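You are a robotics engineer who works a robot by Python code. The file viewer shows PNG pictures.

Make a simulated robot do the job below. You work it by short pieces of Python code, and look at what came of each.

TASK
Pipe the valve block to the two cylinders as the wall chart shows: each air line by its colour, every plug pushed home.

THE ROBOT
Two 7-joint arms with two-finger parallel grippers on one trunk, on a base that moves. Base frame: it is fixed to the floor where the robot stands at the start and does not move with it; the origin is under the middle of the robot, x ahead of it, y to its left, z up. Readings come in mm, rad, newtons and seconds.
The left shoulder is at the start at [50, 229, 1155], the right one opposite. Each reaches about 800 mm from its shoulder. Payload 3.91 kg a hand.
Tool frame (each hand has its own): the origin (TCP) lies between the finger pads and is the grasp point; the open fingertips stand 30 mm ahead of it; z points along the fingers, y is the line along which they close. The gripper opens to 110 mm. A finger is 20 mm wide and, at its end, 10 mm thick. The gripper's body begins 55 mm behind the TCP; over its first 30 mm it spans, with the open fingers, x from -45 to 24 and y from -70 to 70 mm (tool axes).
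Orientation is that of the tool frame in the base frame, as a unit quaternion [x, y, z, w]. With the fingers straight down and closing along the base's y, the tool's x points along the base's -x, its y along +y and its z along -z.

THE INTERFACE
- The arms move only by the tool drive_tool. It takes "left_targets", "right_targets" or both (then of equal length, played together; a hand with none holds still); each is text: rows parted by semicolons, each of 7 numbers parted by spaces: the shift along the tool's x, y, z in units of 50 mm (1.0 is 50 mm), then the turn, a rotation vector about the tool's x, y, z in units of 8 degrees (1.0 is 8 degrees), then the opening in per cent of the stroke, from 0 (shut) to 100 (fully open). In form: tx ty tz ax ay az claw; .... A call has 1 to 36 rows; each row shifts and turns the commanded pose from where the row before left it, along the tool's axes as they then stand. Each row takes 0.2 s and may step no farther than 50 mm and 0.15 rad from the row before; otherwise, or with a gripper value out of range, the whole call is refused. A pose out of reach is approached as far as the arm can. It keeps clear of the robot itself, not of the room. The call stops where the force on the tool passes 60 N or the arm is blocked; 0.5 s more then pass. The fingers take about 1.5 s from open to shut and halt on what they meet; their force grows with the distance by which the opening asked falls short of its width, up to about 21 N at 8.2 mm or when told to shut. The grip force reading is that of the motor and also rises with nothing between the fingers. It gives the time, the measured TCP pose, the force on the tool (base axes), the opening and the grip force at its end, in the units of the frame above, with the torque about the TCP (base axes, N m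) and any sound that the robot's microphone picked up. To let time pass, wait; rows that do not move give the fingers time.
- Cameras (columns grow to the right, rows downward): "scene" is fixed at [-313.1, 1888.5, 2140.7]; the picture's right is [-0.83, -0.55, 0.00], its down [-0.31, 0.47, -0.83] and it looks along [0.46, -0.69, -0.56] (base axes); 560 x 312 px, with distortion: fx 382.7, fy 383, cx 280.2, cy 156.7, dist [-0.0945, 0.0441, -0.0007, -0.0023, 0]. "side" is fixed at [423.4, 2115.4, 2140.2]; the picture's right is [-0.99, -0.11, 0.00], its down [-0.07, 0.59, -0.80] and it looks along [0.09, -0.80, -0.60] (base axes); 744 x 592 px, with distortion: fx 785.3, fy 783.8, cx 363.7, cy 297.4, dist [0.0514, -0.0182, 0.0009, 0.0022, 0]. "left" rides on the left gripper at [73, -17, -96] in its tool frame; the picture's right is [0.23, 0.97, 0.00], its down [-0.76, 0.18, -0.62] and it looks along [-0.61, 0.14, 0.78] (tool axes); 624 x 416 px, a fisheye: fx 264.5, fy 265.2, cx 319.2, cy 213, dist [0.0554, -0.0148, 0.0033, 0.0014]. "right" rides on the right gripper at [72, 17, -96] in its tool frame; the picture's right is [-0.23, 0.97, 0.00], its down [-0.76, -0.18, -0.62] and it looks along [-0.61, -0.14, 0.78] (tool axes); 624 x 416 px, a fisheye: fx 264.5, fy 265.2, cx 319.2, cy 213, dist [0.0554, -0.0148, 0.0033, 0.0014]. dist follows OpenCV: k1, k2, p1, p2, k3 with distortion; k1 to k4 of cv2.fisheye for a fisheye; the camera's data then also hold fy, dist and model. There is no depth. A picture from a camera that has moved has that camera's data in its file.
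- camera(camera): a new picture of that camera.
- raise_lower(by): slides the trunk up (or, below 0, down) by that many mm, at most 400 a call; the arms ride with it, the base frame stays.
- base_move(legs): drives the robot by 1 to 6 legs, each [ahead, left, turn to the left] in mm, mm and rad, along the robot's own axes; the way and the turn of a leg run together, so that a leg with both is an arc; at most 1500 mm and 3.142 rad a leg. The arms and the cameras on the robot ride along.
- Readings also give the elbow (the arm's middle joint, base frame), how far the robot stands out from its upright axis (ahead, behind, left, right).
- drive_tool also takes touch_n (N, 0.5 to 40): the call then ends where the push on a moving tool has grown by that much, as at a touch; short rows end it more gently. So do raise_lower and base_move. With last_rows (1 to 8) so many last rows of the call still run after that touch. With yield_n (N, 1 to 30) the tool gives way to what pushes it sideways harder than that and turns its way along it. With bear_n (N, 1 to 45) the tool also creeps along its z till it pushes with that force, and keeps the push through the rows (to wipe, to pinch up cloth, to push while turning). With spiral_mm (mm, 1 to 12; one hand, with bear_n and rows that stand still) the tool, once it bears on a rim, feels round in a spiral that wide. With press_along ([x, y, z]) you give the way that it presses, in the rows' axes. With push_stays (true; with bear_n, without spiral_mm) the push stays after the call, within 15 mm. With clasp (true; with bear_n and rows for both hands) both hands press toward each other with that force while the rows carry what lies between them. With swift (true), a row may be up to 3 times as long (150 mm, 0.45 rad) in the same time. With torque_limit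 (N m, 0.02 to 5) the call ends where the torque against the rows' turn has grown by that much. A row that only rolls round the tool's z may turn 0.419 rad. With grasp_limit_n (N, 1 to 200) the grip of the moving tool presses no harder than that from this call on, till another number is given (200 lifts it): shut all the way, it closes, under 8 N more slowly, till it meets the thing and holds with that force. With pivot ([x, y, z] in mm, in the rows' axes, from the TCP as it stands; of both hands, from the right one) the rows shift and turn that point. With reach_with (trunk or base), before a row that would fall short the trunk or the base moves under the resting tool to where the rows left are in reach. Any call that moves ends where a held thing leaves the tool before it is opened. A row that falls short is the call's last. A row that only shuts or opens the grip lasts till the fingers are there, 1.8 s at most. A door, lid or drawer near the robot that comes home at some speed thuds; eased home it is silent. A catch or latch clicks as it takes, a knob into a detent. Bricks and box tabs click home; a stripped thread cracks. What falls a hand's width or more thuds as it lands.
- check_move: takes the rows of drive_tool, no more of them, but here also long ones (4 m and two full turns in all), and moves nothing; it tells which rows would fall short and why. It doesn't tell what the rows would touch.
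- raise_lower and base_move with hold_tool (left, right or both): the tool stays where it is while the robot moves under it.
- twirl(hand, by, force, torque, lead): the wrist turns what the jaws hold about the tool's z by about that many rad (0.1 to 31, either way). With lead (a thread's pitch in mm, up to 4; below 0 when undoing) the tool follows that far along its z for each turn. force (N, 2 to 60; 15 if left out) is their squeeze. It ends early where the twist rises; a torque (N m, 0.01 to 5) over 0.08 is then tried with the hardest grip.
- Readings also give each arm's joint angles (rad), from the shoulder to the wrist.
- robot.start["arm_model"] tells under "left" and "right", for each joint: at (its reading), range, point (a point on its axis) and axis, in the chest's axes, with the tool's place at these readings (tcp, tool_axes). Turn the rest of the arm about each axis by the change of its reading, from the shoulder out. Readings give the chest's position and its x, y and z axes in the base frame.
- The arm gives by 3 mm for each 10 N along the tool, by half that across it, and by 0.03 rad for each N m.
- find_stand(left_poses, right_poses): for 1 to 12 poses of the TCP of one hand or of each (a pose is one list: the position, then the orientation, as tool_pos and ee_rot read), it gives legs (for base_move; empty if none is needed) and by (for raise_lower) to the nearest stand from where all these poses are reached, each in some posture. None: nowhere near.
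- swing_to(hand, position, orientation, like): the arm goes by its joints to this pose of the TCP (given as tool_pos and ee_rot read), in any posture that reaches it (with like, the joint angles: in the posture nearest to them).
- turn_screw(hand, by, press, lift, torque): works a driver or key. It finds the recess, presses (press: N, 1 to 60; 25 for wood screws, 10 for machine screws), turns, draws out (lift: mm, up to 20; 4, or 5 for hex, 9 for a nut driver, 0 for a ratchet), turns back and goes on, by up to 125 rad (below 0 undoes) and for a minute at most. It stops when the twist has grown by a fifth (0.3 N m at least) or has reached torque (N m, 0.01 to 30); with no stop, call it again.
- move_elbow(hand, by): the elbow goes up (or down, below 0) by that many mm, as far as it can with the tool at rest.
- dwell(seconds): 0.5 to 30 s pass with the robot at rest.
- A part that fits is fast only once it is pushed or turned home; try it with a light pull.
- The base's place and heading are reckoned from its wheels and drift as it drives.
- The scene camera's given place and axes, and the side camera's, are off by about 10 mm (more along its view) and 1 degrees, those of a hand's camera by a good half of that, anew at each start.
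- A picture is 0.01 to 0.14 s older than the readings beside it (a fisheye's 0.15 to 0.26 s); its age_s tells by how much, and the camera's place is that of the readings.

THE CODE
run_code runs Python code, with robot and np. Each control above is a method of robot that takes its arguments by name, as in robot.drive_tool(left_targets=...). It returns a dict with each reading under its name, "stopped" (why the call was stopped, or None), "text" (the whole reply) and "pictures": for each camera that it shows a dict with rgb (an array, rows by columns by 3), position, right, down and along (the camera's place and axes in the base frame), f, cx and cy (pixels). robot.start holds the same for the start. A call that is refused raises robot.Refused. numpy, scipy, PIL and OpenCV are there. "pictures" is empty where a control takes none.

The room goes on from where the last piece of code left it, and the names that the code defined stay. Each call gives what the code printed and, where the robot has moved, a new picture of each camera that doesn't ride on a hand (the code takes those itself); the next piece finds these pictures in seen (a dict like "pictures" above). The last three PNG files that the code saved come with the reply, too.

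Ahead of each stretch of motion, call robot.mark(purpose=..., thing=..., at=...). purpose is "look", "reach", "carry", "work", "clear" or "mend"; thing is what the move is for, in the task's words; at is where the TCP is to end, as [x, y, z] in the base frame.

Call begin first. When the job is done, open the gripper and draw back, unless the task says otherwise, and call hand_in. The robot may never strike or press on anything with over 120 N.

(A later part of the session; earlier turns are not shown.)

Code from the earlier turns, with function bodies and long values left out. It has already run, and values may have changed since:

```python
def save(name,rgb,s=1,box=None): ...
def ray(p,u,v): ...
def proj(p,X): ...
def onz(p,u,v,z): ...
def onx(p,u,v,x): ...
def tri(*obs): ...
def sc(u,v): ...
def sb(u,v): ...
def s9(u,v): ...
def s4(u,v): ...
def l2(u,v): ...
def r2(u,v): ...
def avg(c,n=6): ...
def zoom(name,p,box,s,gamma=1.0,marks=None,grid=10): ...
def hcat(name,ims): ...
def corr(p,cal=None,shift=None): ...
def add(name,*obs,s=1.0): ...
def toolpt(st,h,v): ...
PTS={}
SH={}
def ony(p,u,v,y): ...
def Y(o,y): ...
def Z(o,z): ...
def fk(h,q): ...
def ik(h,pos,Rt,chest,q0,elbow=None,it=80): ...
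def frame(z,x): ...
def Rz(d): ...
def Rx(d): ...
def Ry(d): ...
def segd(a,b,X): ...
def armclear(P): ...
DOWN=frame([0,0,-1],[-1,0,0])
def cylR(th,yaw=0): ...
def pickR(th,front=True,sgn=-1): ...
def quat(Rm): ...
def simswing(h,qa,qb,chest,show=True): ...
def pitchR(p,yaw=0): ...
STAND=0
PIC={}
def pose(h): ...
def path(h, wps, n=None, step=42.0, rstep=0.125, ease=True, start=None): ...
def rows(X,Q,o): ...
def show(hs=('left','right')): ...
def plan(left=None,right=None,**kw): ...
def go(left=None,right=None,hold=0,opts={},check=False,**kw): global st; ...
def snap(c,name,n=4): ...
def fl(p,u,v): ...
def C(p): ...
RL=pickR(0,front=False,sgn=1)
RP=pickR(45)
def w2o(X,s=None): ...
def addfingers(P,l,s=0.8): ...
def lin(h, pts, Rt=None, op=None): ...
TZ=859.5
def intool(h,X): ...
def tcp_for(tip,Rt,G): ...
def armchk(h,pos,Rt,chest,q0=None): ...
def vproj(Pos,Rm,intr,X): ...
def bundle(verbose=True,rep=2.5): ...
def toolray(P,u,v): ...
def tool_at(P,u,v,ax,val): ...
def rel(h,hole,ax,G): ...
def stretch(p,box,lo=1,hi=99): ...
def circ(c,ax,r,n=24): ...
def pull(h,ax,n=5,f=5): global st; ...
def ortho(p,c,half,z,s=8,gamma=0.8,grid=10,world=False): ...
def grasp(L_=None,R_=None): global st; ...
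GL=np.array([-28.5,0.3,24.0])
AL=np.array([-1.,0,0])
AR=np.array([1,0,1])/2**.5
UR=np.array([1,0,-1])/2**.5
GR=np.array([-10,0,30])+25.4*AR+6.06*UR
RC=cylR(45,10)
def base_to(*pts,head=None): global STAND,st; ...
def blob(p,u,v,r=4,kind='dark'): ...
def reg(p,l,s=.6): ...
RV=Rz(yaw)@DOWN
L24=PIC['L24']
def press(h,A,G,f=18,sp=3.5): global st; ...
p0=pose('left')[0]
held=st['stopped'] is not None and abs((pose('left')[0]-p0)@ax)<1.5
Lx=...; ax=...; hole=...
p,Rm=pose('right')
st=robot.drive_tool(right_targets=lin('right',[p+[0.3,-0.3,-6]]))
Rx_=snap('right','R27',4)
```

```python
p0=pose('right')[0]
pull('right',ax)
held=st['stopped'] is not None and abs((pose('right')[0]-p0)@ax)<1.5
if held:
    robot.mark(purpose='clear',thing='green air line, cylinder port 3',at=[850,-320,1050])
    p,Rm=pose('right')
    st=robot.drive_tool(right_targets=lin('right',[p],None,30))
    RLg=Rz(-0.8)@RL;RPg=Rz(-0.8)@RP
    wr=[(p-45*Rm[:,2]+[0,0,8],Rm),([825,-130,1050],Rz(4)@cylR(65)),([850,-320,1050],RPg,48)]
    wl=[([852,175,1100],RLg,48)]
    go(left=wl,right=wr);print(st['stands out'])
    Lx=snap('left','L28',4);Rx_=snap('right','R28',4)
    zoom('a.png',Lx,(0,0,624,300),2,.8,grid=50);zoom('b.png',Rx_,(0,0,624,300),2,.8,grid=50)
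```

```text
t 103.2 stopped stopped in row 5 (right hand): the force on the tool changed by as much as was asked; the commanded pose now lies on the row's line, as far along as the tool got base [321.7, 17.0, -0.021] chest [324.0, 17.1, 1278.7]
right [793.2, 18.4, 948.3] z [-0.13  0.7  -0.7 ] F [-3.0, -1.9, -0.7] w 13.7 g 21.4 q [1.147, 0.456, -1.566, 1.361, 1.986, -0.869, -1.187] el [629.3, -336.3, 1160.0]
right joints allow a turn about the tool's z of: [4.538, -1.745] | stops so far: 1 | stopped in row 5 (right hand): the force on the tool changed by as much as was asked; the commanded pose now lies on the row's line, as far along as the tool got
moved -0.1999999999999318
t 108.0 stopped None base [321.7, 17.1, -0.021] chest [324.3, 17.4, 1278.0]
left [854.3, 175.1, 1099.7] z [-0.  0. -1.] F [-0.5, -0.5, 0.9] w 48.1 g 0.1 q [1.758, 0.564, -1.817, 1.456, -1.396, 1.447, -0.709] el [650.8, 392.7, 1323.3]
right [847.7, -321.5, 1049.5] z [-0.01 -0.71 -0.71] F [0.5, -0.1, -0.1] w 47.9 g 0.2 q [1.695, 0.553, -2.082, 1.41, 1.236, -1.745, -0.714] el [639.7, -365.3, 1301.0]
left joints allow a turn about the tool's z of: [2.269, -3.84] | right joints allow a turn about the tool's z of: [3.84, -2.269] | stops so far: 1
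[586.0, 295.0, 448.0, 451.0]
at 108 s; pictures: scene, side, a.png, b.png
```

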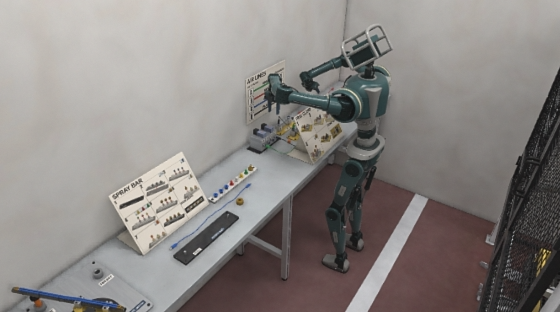

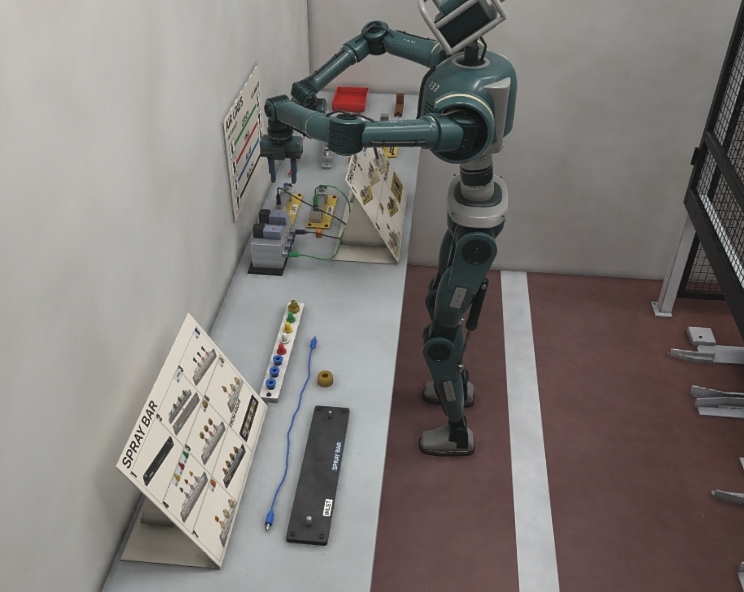

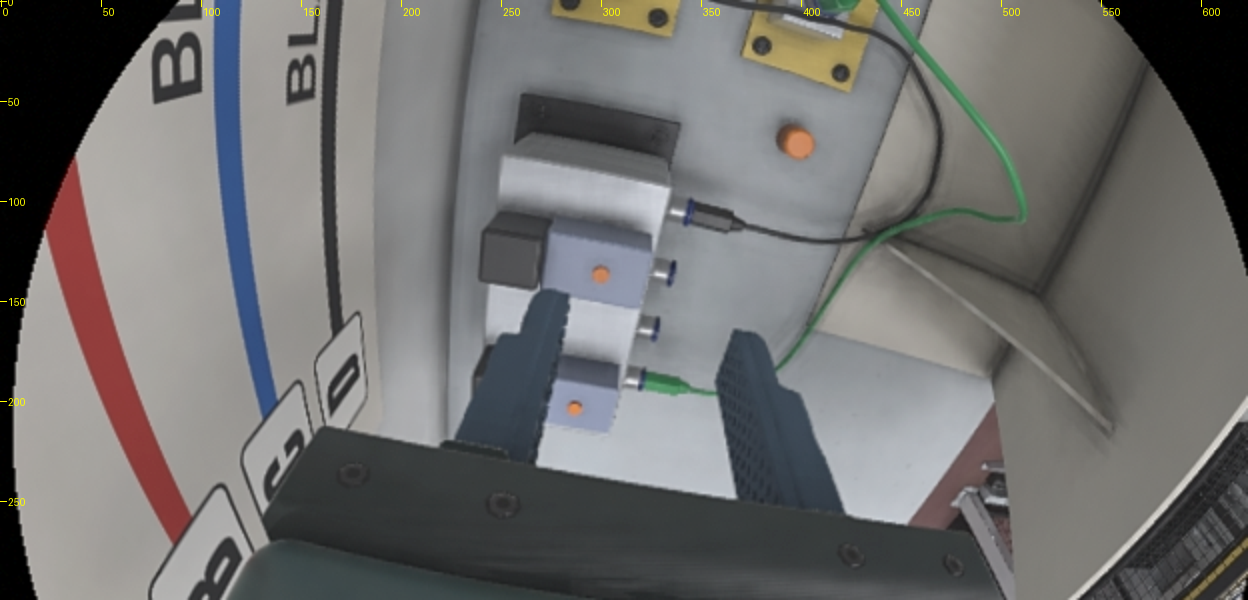

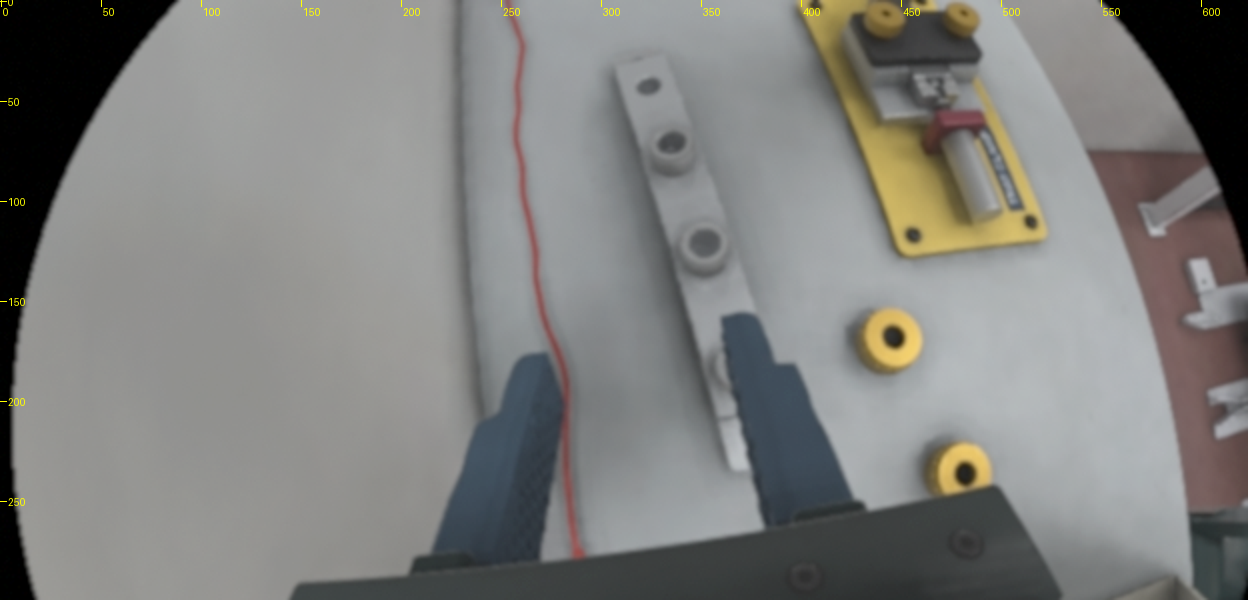

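```python
robot.mark(purpose='reach',thing='red air line',at=[908,-272,890])
base_to((333,-440))
st=robot.dwell(seconds=0.5)
L29=snap('left','L29',6);R29=snap('right','R29',6)
hcat('a.png',[ortho(L29,[920,-257],(75,60),862,6),ortho(R29,[910,-795],(85,60),862,6)])
zoom('b.png',L29,(0,0,624,300),2,.8,grid=50);zoom('c.png',R29,(0,0,624,300),2,.8,grid=50)
```

```text
t 112.3 stopped None base [340.2, -432.1, -0.019] chest [342.5, -430.3, 1278.7]
left [870.8, -272.1, 1099.3] z [-0.  0. -1.] F [0.1, -0.1, 0.2] w 48.1 g 0.1 q [1.758, 0.565, -1.819, 1.459, -1.396, 1.445, -0.709] el [666.5, -54.1, 1324.8]
right [866.1, -767.7, 1049.4] z [-0.02 -0.7  -0.71] F [0.7, -0.2, 0.1] w 47.9 g 0.1 q [1.695, 0.555, -2.082, 1.41, 1.236, -1.745, -0.714] el [659.7, -811.4, 1304.7]
stops so far: 1
[586.0, 295.0, 448.0, 452.0]
at 113 s; pictures: scene, side, a.png, b.png, c.png
```

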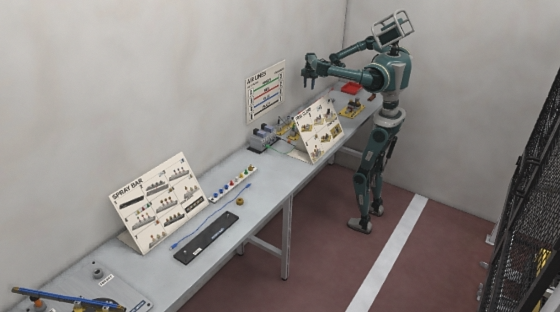

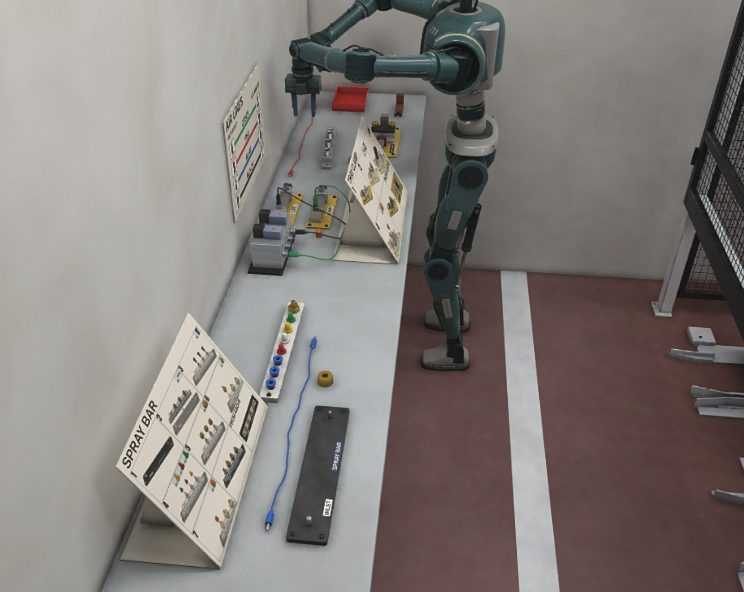

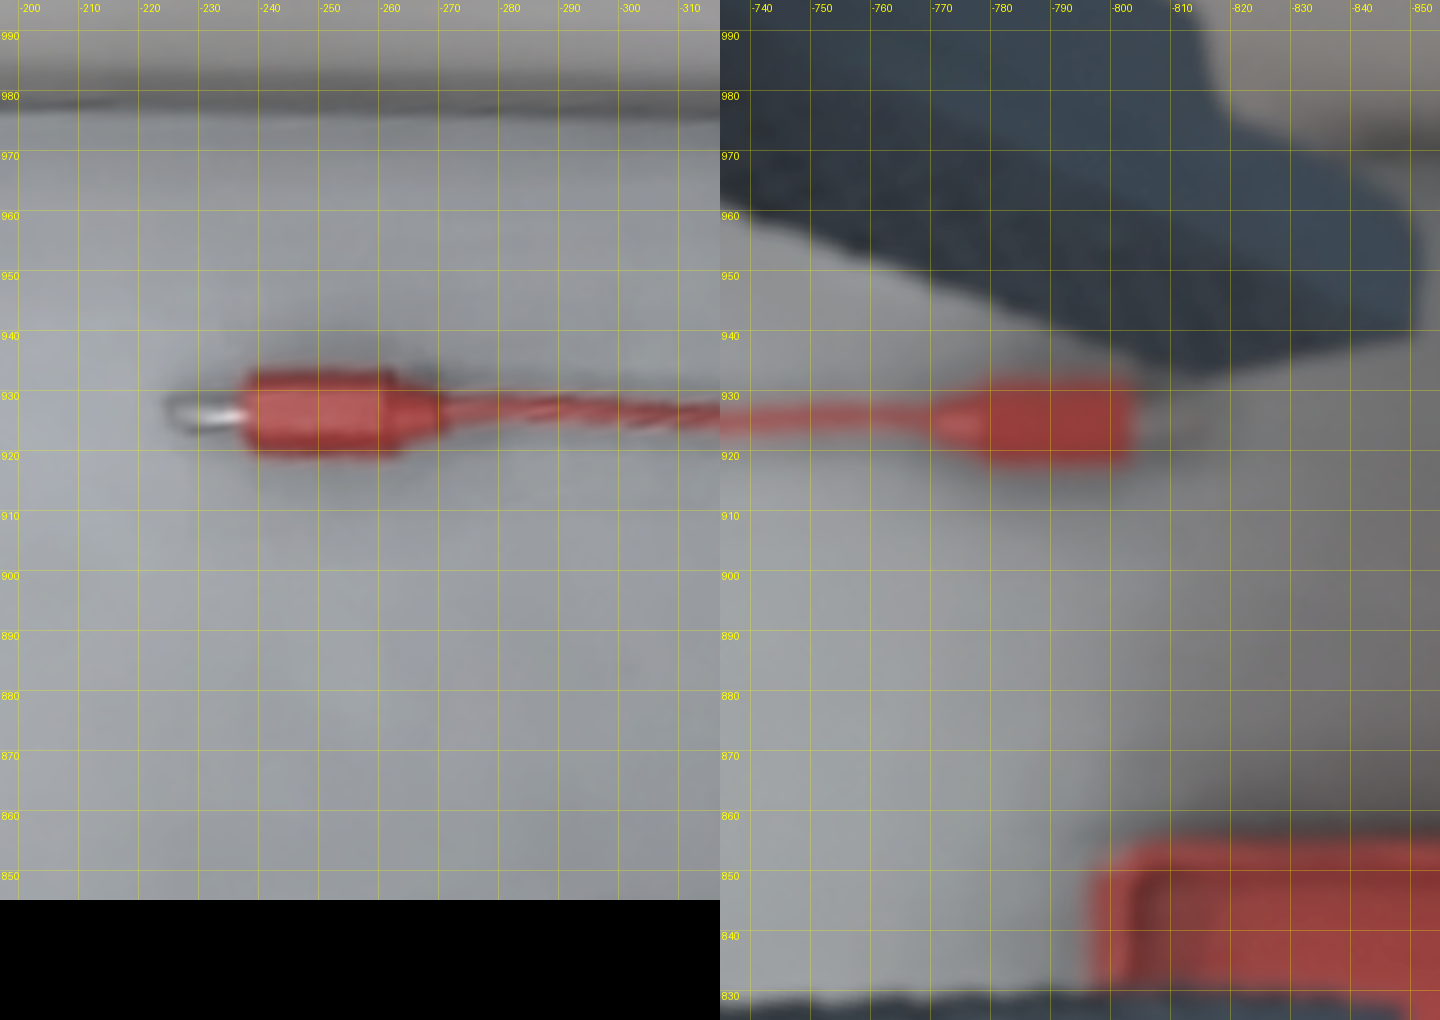

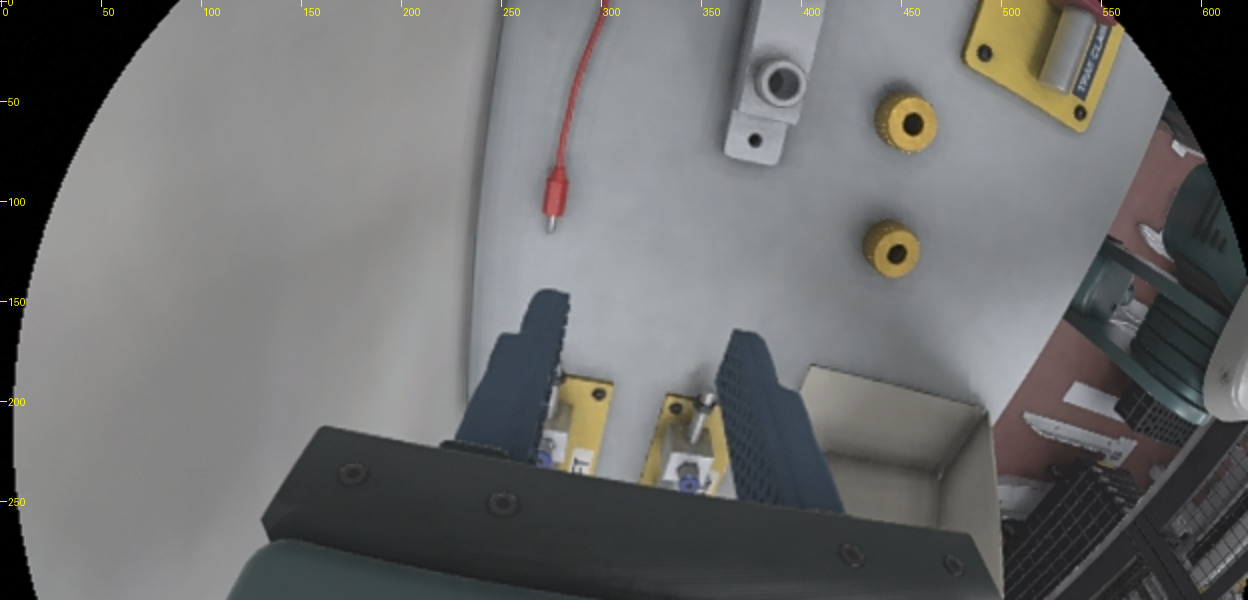

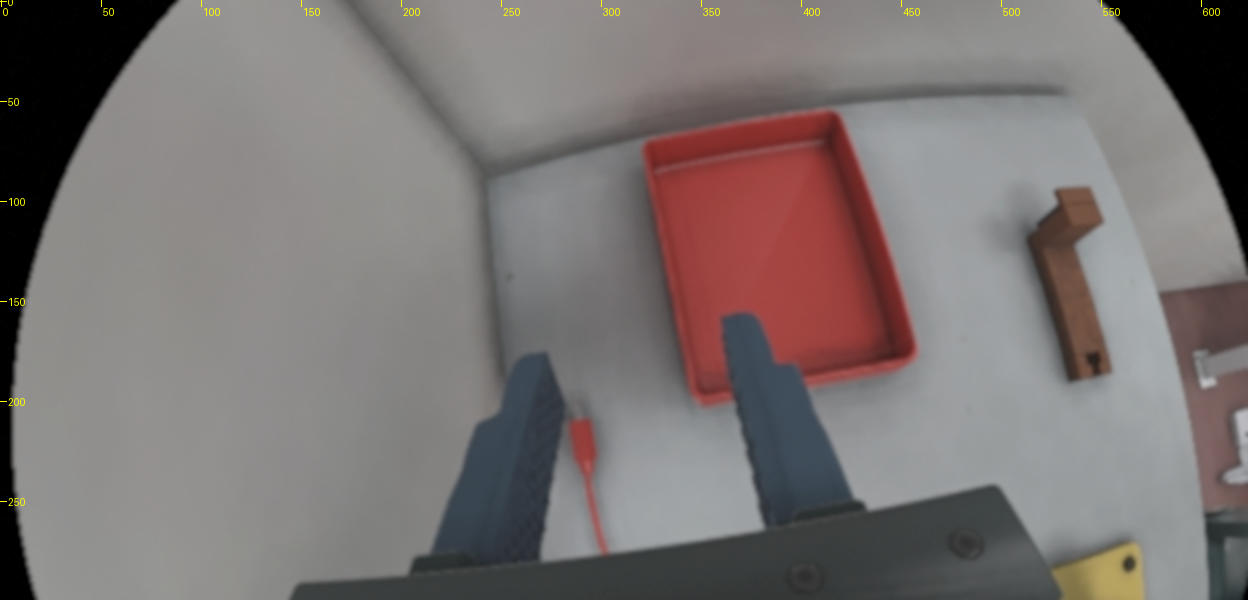

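```python
XL=np.array([907.5,-254.5,TZ+30.7]);XR=np.array([905.5,-775,TZ+29.2])
wl=[(XL+[-2,0,50],RLg,58)];wr=[(XR+[-2,0,50],RPg,58)]
go(left=wl,right=wr,check=True)
go(left=wl,right=wr,hold=2,opts=dict());print(st['stands out'],st['trunk travel left (down, up)'])
L30=snap('left','L30',6);R30=snap('right','R30',6)
hcat('a.png',[ortho(L30,[930,-252],(55,45),865.6,8),ortho(R30,[915,-792],(65,45),865.6,8)])
sd=robot.camera(camera='side')['pictures']['side'];sn=robot.camera(camera='scene')['pictures']['scene']
hcat('b.png',[zoom(None,sd,(270,40,430,200),5,grid=0),zoom(None,sn,(280,40,400,150),7,grid=0)])
```

```text
every row is in reach
t 114.8 stopped None base [340.2, -432.0, -0.019] chest [341.4, -427.9, 1278.1]
left [905.1, -254.6, 942.6] z [ 0. -0. -1.] F [0.4, -0.4, 0.4] w 58.3 g 0.1 q [1.454, 0.461, -1.874, 1.154, -1.52, 1.203, -0.871] el [681.5, -84.6, 1240.3]
right [901.8, -774.3, 938.7] z [-0.01 -0.71 -0.71] F [0.2, 0.2, -0.4] w 58.0 g 0.1 q [1.421, 0.38, -2.084, 0.988, 1.148, -1.536, -0.792] el [676.4, -761.7, 1222.7]
left joints allow a turn about the tool's z of: [2.094, -3.84] | right joints allow a turn about the tool's z of: [4.538, -2.094] | stops so far: 1
[622.0, 295.0, 420.0, 401.0] [-498.0, 5.0]
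at 115 s; pictures: scene, side, a.png, b.png
```

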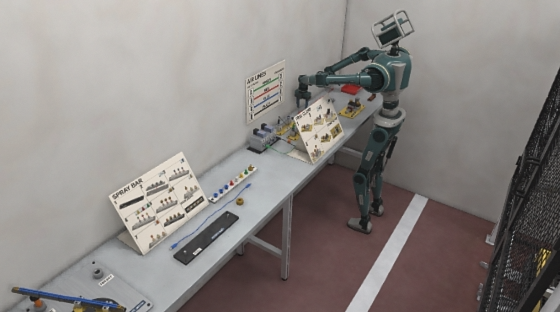

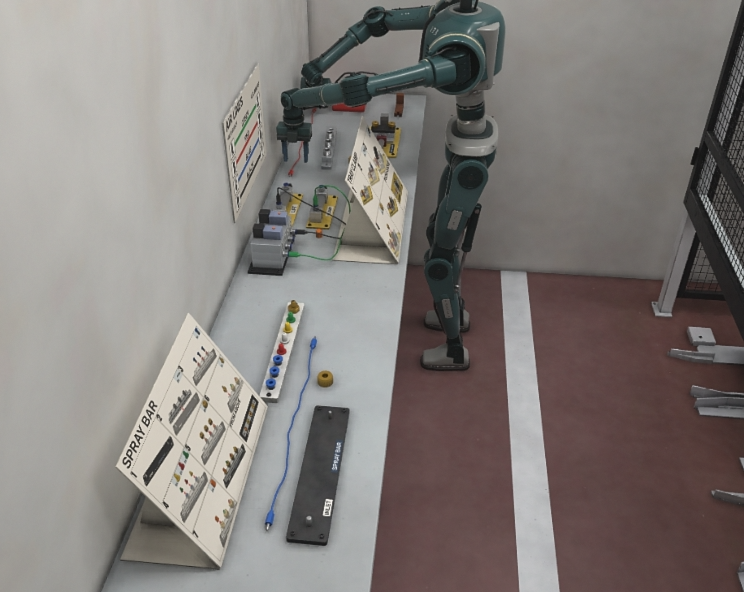

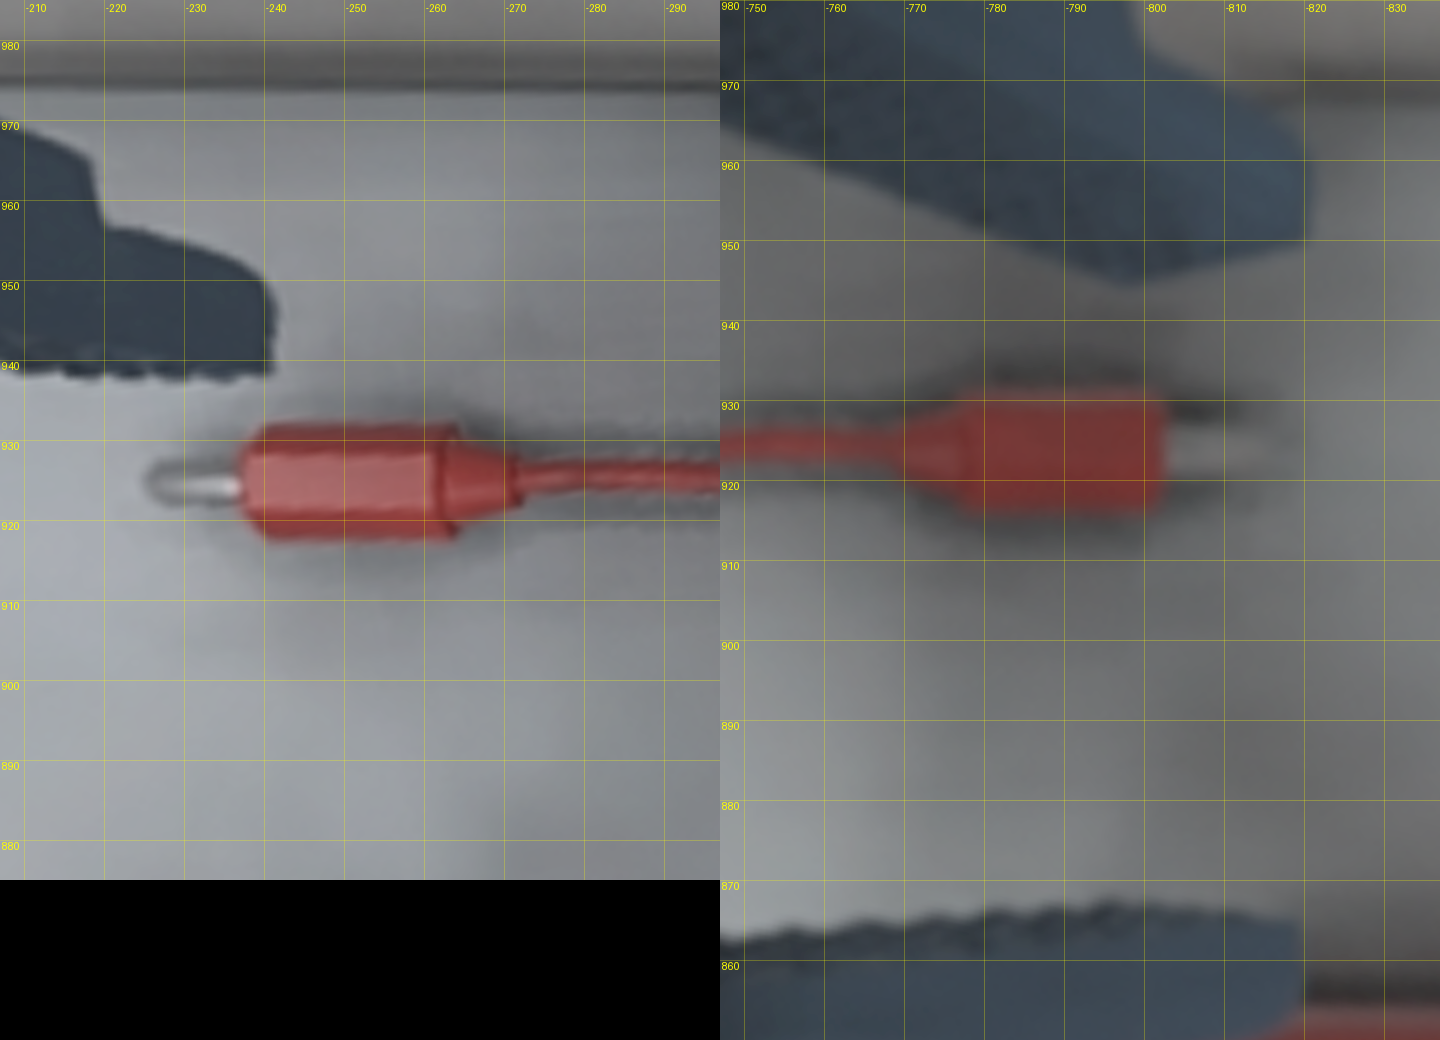

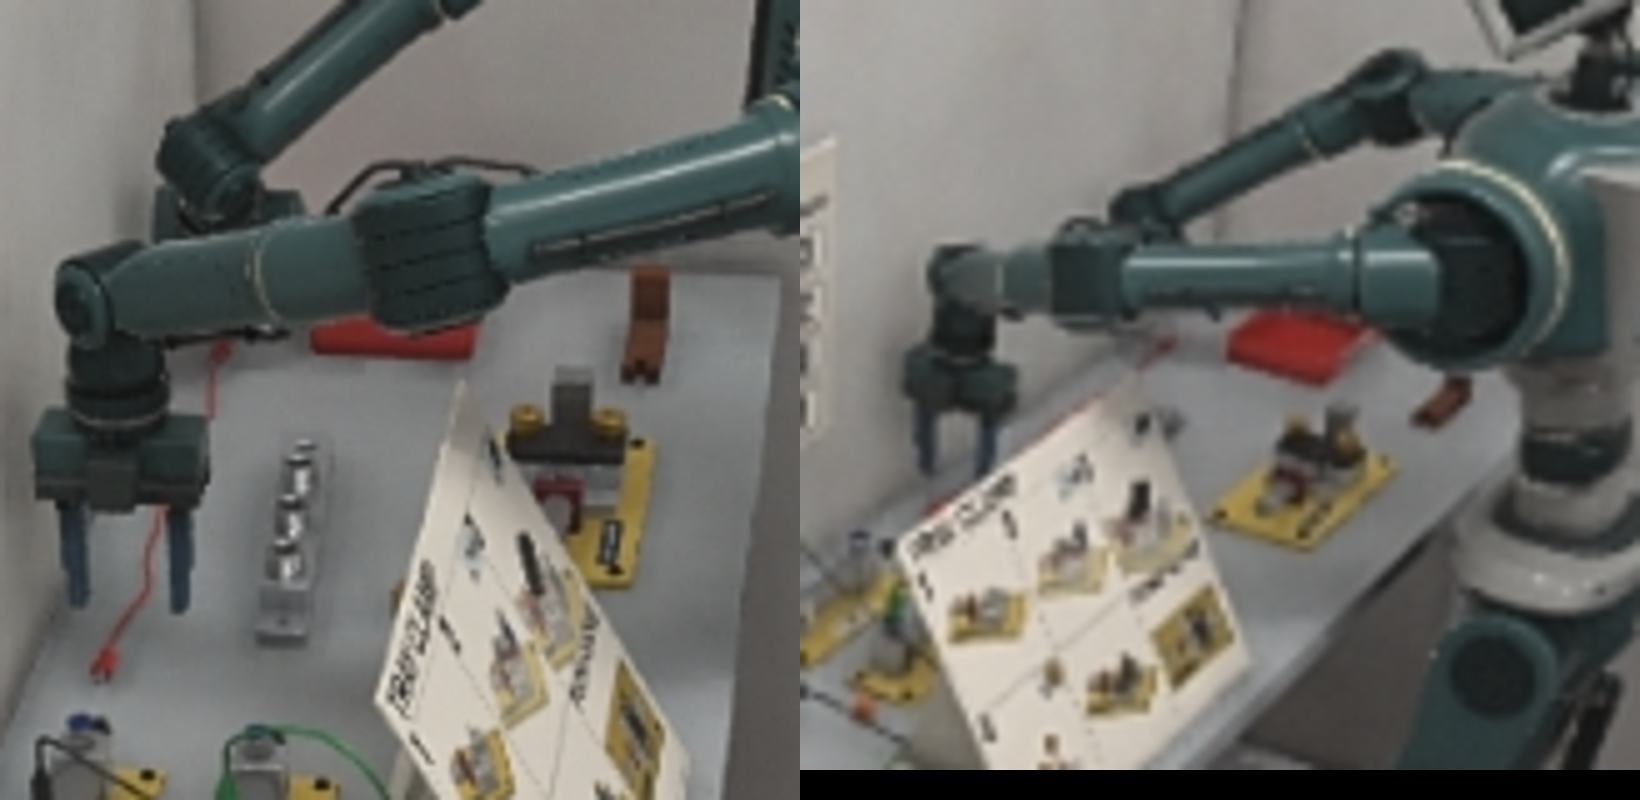

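```python
XL=pose('left')[0]+[1.5,-0.4,-49.3];XR=pose('right')[0]+[1.9,0.8,-49.4]
zs=(36,20,8,2,0,0)
st=robot.drive_tool(left_targets=lin('left',[XL+[0,0,k] for k in zs],RLg),right_targets=lin('right',[XR+[0,0,k] for k in zs],RPg));show()
print(toolpt(st,'left',[0,0,30]),toolpt(st,'right',[-10,0,30]))
ok=st['stopped'] is None and max(np.linalg.norm(st[h+'_contact_force']) for h in ('left','right'))<5 and toolpt(st,'left',[0,0,30])[2]<862.5 and toolpt(st,'right',[-10,0,30])[2]<862.5
if ok:
    ops=[51,43,35,27,19,8,0,0]
    st=robot.drive_tool(left_targets=lin('left',[pose('left')[0]]*8,None,ops),right_targets=lin('right',[pose('right')[0]]*8,None,ops));show()
    print(toolpt(st,'left',[0,0,30]),toolpt(st,'right',[-10,0,30]))
Lx=snap('left','L31',4);Rx_=snap('right','R31',4)
hcat('a.png',[zoom(None,Lx,(270,110,370,240),7,.6),zoom(None,Rx_,(270,130,370,260),7,.6)])
```

```text
t 116.1 stopped None base [340.2, -432.0, -0.019] chest [341.2, -427.8, 1277.9]
left [906.3, -255.5, 891.8] z [ 0.  0. -1.] F [-0.4, -0.2, -0.3] w 58.3 g 0.1 q [1.354, 0.401, -1.887, 1.033, -1.541, 1.126, -0.909] el [681.0, -100.3, 1206.3]
right [905.6, -773.7, 887.9] z [-0.01 -0.71 -0.71] F [0.3, 0.0, 1.5] w 58.2 g 0.1 q [1.306, 0.29, -2.105, 0.789, 1.15, -1.44, -0.82] el [673.0, -735.1, 1188.2]
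left joints allow a turn about the tool's z of: [2.094, -3.84] | right joints allow a turn about the tool's z of: [3.84, -2.094] | stops so far: 1
[ 906.3 -255.5  861.8] [ 905.43 -787.92  859.65]
t 119.1 stopped None base [340.2, -432.0, -0.019] chest [341.2, -427.7, 1277.9]
left [906.1, -255.3, 891.9] z [ 0. -0. -1.] F [0.7, 0.5, 0.2] w 13.5 g 20.6 q [1.354, 0.403, -1.887, 1.037, -1.543, 1.124, -0.908] el [679.5, -102.2, 1208.9]
right [906.0, -774.1, 887.9] z [-0.01 -0.71 -0.71] F [-0.3, -0.4, 2.5] w 13.6 g 20.3 q [1.306, 0.291, -2.101, 0.789, 1.148, -1.438, -0.824] el [675.3, -734.8, 1191.5]
left joints allow a turn about the tool's z of: [2.094, -3.84] | right joints allow a turn about the tool's z of: [3.84, -2.094] | stops so far: 1
[ 906.14 -255.34  861.9 ] [ 905.79 -788.19  859.59]
at 119 s; pictures: scene, side, a.png
```

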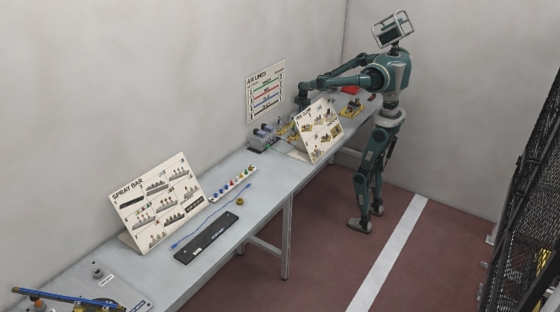

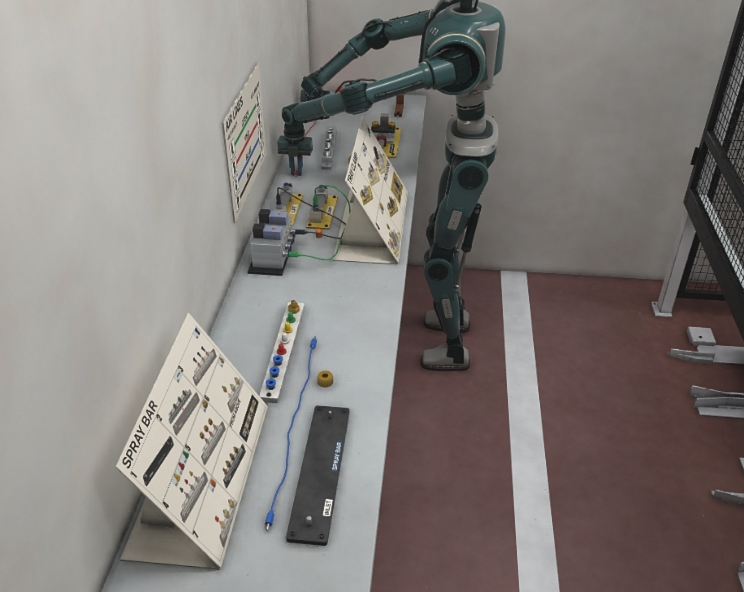

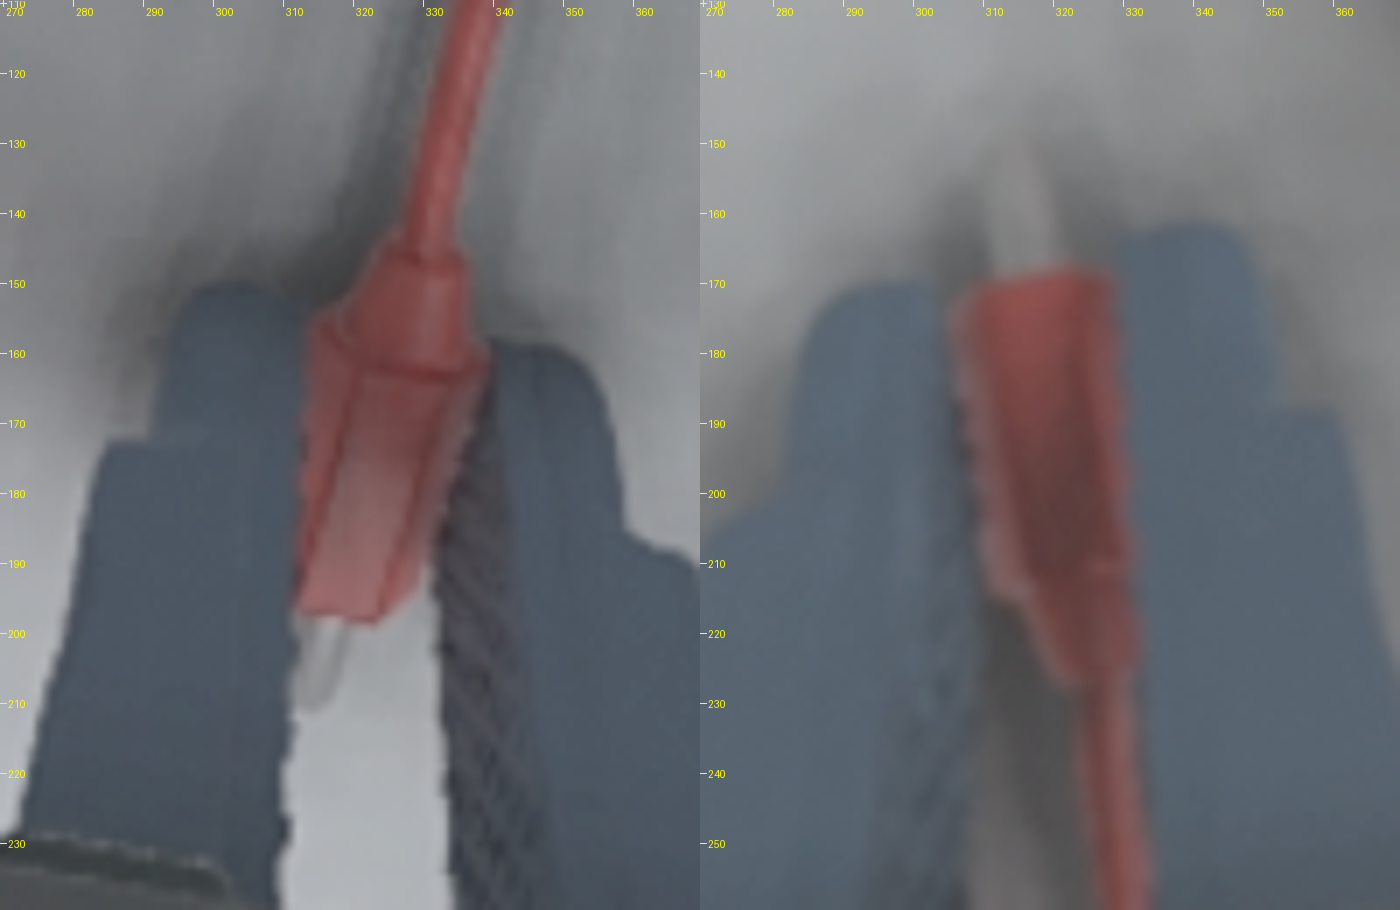

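```python
GL=np.array([-28.0,0.3,25.7]); GR=np.array([-10,0,30])+26.1*AR+6.06*UR
RC=cylR(45,-15)
b=np.array([*st['robot x, y, heading'][:2],0.])
pL,_=pose('left');pR,_=pose('right')
wl=[(pL+[-10,-8,50],RLg),(b+[472,215,1134],RV)];wr=[(pR+[-10,10,50],RPg),(tcp_for(b+[530,-165,1090],RC,GR),RC)]
pl=go(left=wl,right=wr,check=True)
print([round(np.linalg.norm(pl['left'][0][i]+pl['left'][1][i].apply(GL-47*AL)-pl['right'][0][i]-pl['right'][1][i].apply(GR-47*AR))) for i in range(len(pl['left'][0]))])
corn=np.array([[x,y,z] for x in (-26,26) for y in (-55,55) for z in (-55,-110)]+[[-45,y,z] for y in (-22,22) for z in (-70,-125)])
print([[round((pl[h][0][i]+pl[h][1][i].apply(corn))[:,0].max()) for i in range(len(pl[h][0]))] for h in pl])
```

```text
every row is in reach
[493, 483, 474, 466, 457, 447, 438, 429, 420, 412, 406, 400, 396, 393, 390, 389, 389, 389]
[[961, 956, 951, 948, 943, 938, 932, 925, 918, 909, 900, 890, 884, 878, 872, 867, 862, 857], [962, 957, 952, 949, 946, 942, 939, 935, 932, 929, 926, 923, 920, 918, 916, 915, 913, 912]]
at 119 s; pictures: scene, side
```

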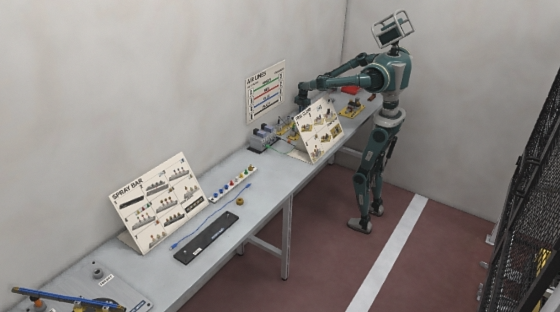

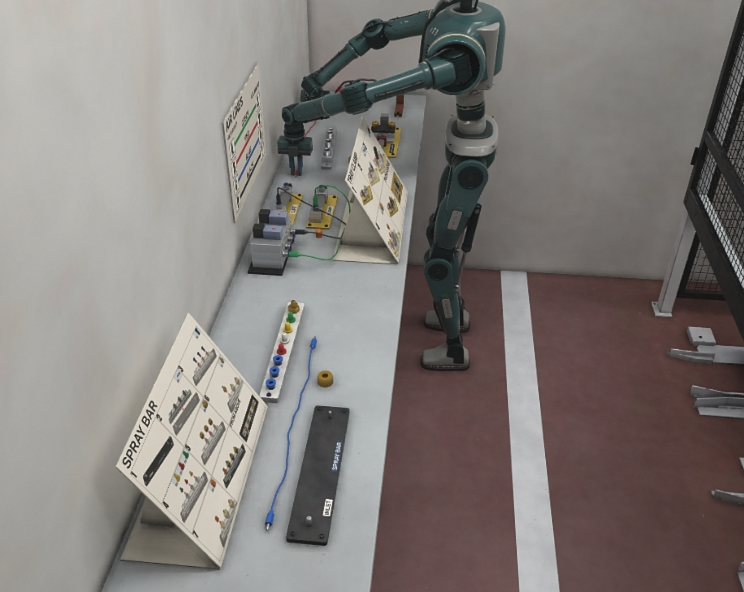

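```python
robot.mark(purpose='carry',thing='red air line',at=[792,256,929])
go(left=wl,right=wr)
base_to((330,5))
st=robot.dwell(seconds=0.5)
L32=snap('left','L32',4);R32=snap('right','R32',4)
zoom('a.png',L32,(0,0,624,300),2,.8,grid=50);zoom('b.png',R32,(0,0,624,300),2,.8,grid=50)
```

```text
t 123.1 stopped None base [340.2, -432.0, -0.019] chest [341.4, -428.9, 1279.9]
left [812.3, -218.9, 1134.6] z [-0.  0. -1.] F [1.0, -0.6, -0.3] w 13.5 g 20.8 q [1.824, 0.824, -1.765, 1.756, -1.401, 1.538, -2.225] el [619.6, 10.3, 1329.3]
right [863.6, -618.6, 1132.1] z [ 0.18  0.68 -0.71] F [-0.1, 0.9, -0.5] w 13.6 g 20.1 q [1.484, 0.974, -1.487, 1.618, 2.075, -1.004, -0.846] el [574.3, -907.2, 1264.2]
left joints allow a turn about the tool's z of: [0.698, -5.236] | right joints allow a turn about the tool's z of: [4.189, -2.269] | stops so far: 1
t 127.7 stopped None base [330.1, 8.7, -0.014] chest [327.1, 8.5, 1279.8]
left [800.2, 219.7, 1134.8] z [-0.  0. -1.] F [0.5, 0.9, -0.7] w 13.5 g 21.3 q [1.824, 0.824, -1.763, 1.756, -1.401, 1.538, -2.222] el [604.5, 449.5, 1332.5]
right [849.6, -181.2, 1133.6] z [ 0.18  0.68 -0.71] F [0.2, 0.3, 1.0] w 13.6 g 20.1 q [1.48, 0.974, -1.484, 1.614, 2.084, -1.007, -0.848] el [560.9, -470.1, 1262.1]
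stops so far: 1
[574.0, 295.0, 510.0, 538.0]
at 128 s; pictures: scene, side, a.png, b.png
```

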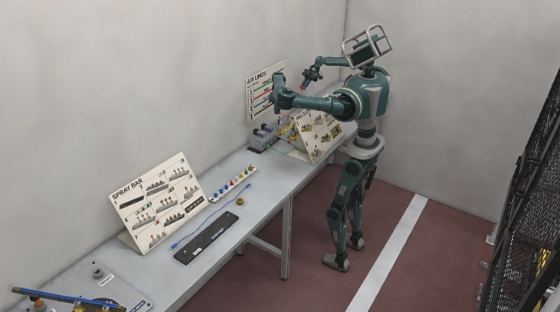

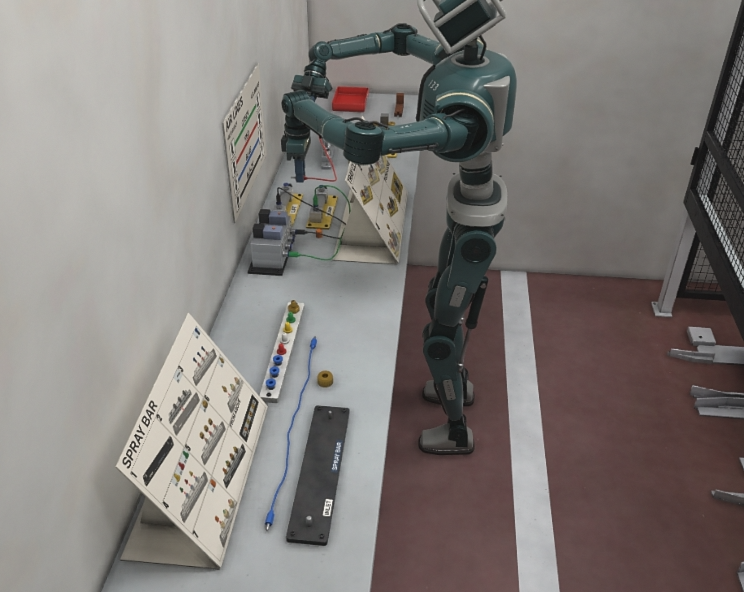

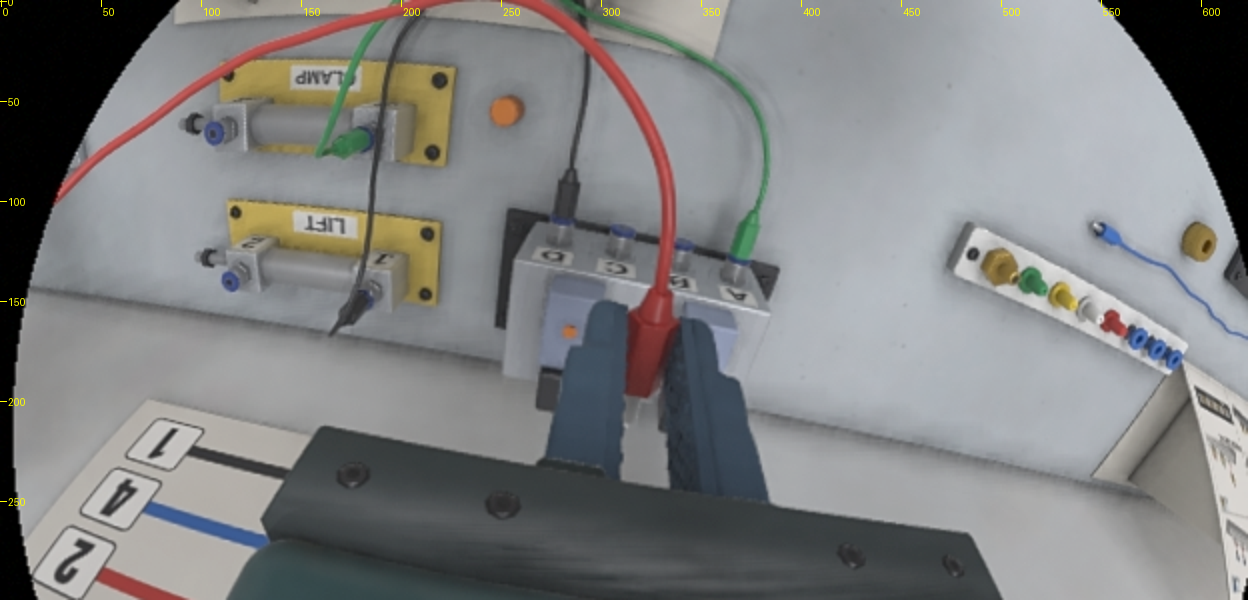

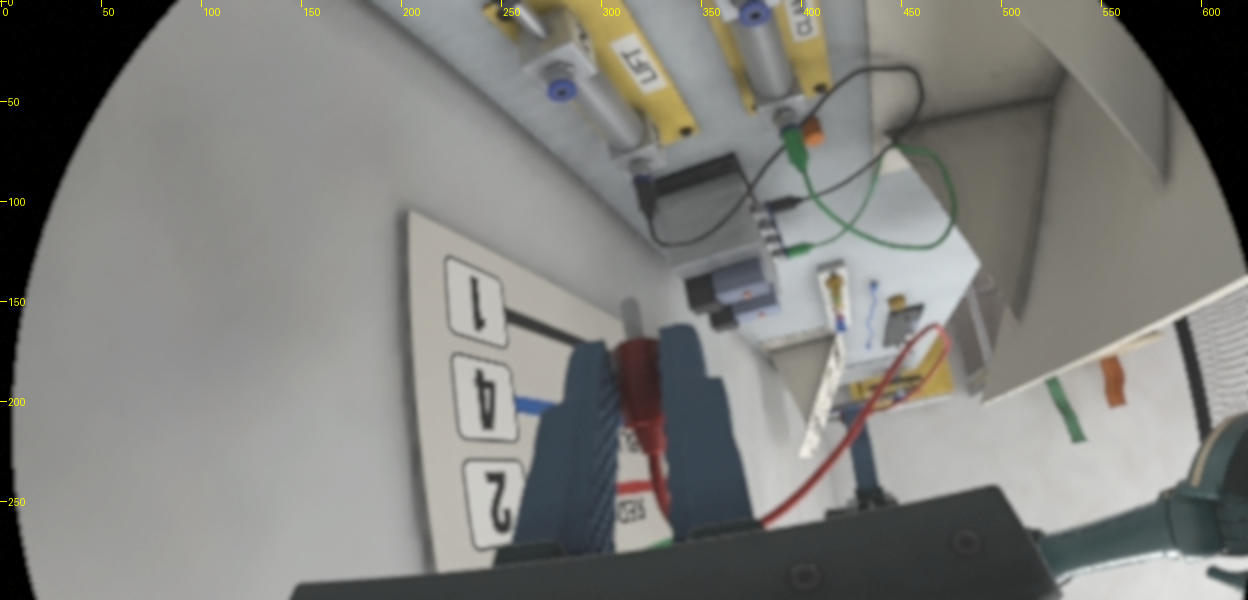

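```python
m=reg(L32,[('bC_nf',219.5,40,6),('bC_nb',216,76,6),('bL_far',117,106,5),('bL_nf',213,117,5),('bL_nb',212.5,147,5),('h4',106,66,3),('h2',114.5,141,2),('oC',284.5,165.5,5)])
m2=reg(R32,[('bL_nf',342.5,65.5,5),('bC_nf',409.5,43.5,5),('h2',280.5,45.5,3),('h4',376.5,7,3)],s=.7)
bundle()
yaw=-SH[STAND][2]; RV=Rz(yaw)@DOWN; ax=RV@AL
hole=w2o(PTS['hB'])+[0,-0.7,1.8]
wl=[(tcp_for(hole+[-6,-10,130],RV,GL),RV),(tcp_for(hole+[-9,0,25],RV,GL),RV),(tcp_for(hole-7*ax,RV,GL),RV)]
wr=[(tcp_for([875,-120,1050],RC,GR),RC),(tcp_for([890,-85,1000],RC,GR),RC)]
pl=go(left=wl,right=wr,check=True,step=34)
print([round(np.linalg.norm(pl['left'][0][i]+pl['left'][1][i].apply(GL-47*AL)-pl['right'][0][i]-pl['right'][1][i].apply(GR-47*AR))) for i in range(len(pl['left'][0]))])
```

```text
bC_nf 219.4 39.8; bC_nb 215.8 75.9; bL_far 117.3 105.7; bL_nf 213.3 116.6; bL_nb 212.3 146.7; h4 105.9 66.5; h2 114.0 140.8; oC 284.3 165.6; 
bL_nf 342.5 65.5; bC_nf 411.3 45.4; h2 280.5 46.0; h4 377.3 7.4; 
  res cardBN left L1 [0.05 2.68]
  res redA left L1 [0.92 2.53]
  res Lr left L5 [1.26 0.32]
  res fix right None [ 3.56 -0.4 ]
  res fix right None [4.34 0.56]
  res fix right None [1.45 1.7 ]
rms 0.73 L [ -1.89   6.79 -11.92   0.11  -0.23  -0.13] R [-1.24 -0.41 -6.25  0.37  0.54 -0.41] stand [ 5.77 -2.04  0.84]
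hA [831.03 298.81 902.24] [829.46 293.6  902.24]
hB [831.38 258.27 902.49] [829.23 253.06 902.49]
hC [832.16 217.8  902.1 ] [829.41 212.58 902.1 ]
hD [831.92 178.12 902.56] [828.59 172.91 902.56]
cA [834.03 298.43 901.43] [832.46 293.17 901.43]
cB [834.1  257.92 901.52] [831.94 252.66 901.52]
cC [833.99 217.76 901.94] [831.25 212.52 901.94]
cD [834.49 177.7  902.06] [831.16 172.46 902.06]
h1 [911.68  43.62 920.27] [906.39  37.26 920.27]
h2 [912.15 -76.12 920.37] [905.11 -82.47 920.37]
h3 [796.55  42.68 920.27] [791.26  38.   920.27]
h4 [797.64 -76.55 920.63] [790.61 -81.24 920.63]
cardTN [ 669.99  249.03 1122.92] [ 667.72  246.17 1122.92]
every row is in reach
[388, 390, 391, 391, 390, 389, 388, 386, 385]
at 128 s; pictures: scene, side
```

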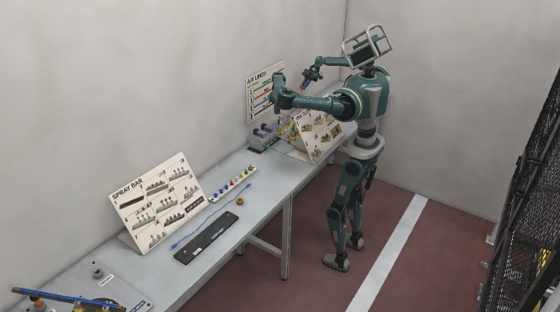

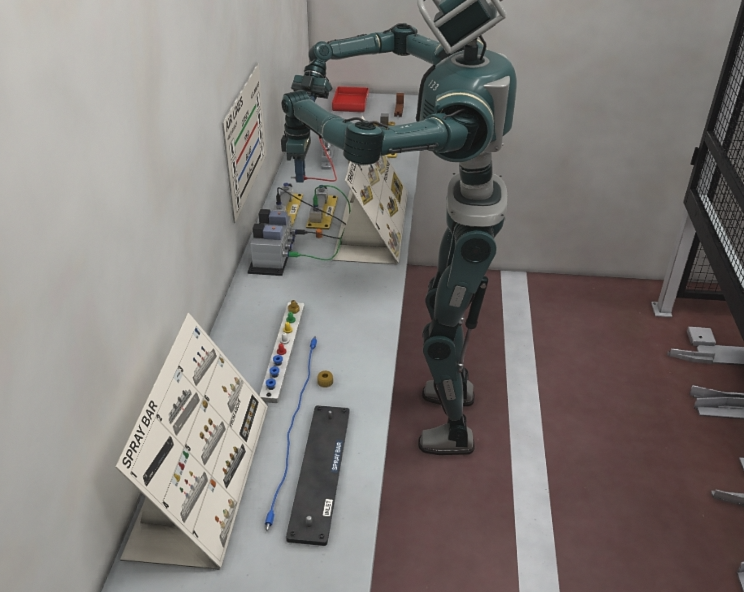

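```python
go(left=wl,right=wr,step=30,hold=2)
Lx=snap('left','L33',8);Rx_=snap('right','R33',6)
tip=toolpt(st,'left',GL);print(rel('left',hole,ax,GL))
zoom('a.png',Lx,(0,0,624,300),2,.8,grid=50)
b1=(295,185,340,240)
hs=w2o(PTS['hB'])
u,v=proj(C(Lx),PTS['hC']);print('hC pred',u,v,'seen',blob(Lx,u,v,7,'hole'))
hcat('b.png',[zoom(None,stretch(Lx,b1),b1,16,1,grid=5),zoom(None,stretch(Lx,b1),b1,16,1,np.vstack([proj(corr(Lx),circ(hs,ax,8)),proj(corr(Lx),circ(tip,ax,3))]),grid=5)])
```

```text
t 130.7 stopped None base [330.1, 8.9, -0.014] chest [328.9, 10.2, 1280.7]
left [793.5, 252.6, 931.3] z [-0.  0. -1.] F [0.0, 0.1, 0.1] w 13.5 g 20.8 q [1.447, 0.833, -1.913, 1.658, -1.702, 1.15, -2.267] el [607.8, 452.2, 1247.1]
right [884.5, -106.5, 1038.3] z [ 0.19  0.68 -0.71] F [0.2, 0.6, 0.2] w 13.6 g 20.0 q [1.311, 0.719, -1.518, 1.431, 1.967, -0.822, -0.874] el [609.4, -414.1, 1218.0]
left joints allow a turn about the tool's z of: [0.698, -5.236] | right joints allow a turn about the tool's z of: [4.363, -2.094] | stops so far: 1
('depth -7.8', 'off', array([0.  , 0.2 , 1.26]))
hC pred 251.89441442667479 204.48147419482905 seen (np.float64(252.16368221941994), np.float64(206.76771752837325))
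at 131 s; pictures: scene, side, a.png, b.png
```

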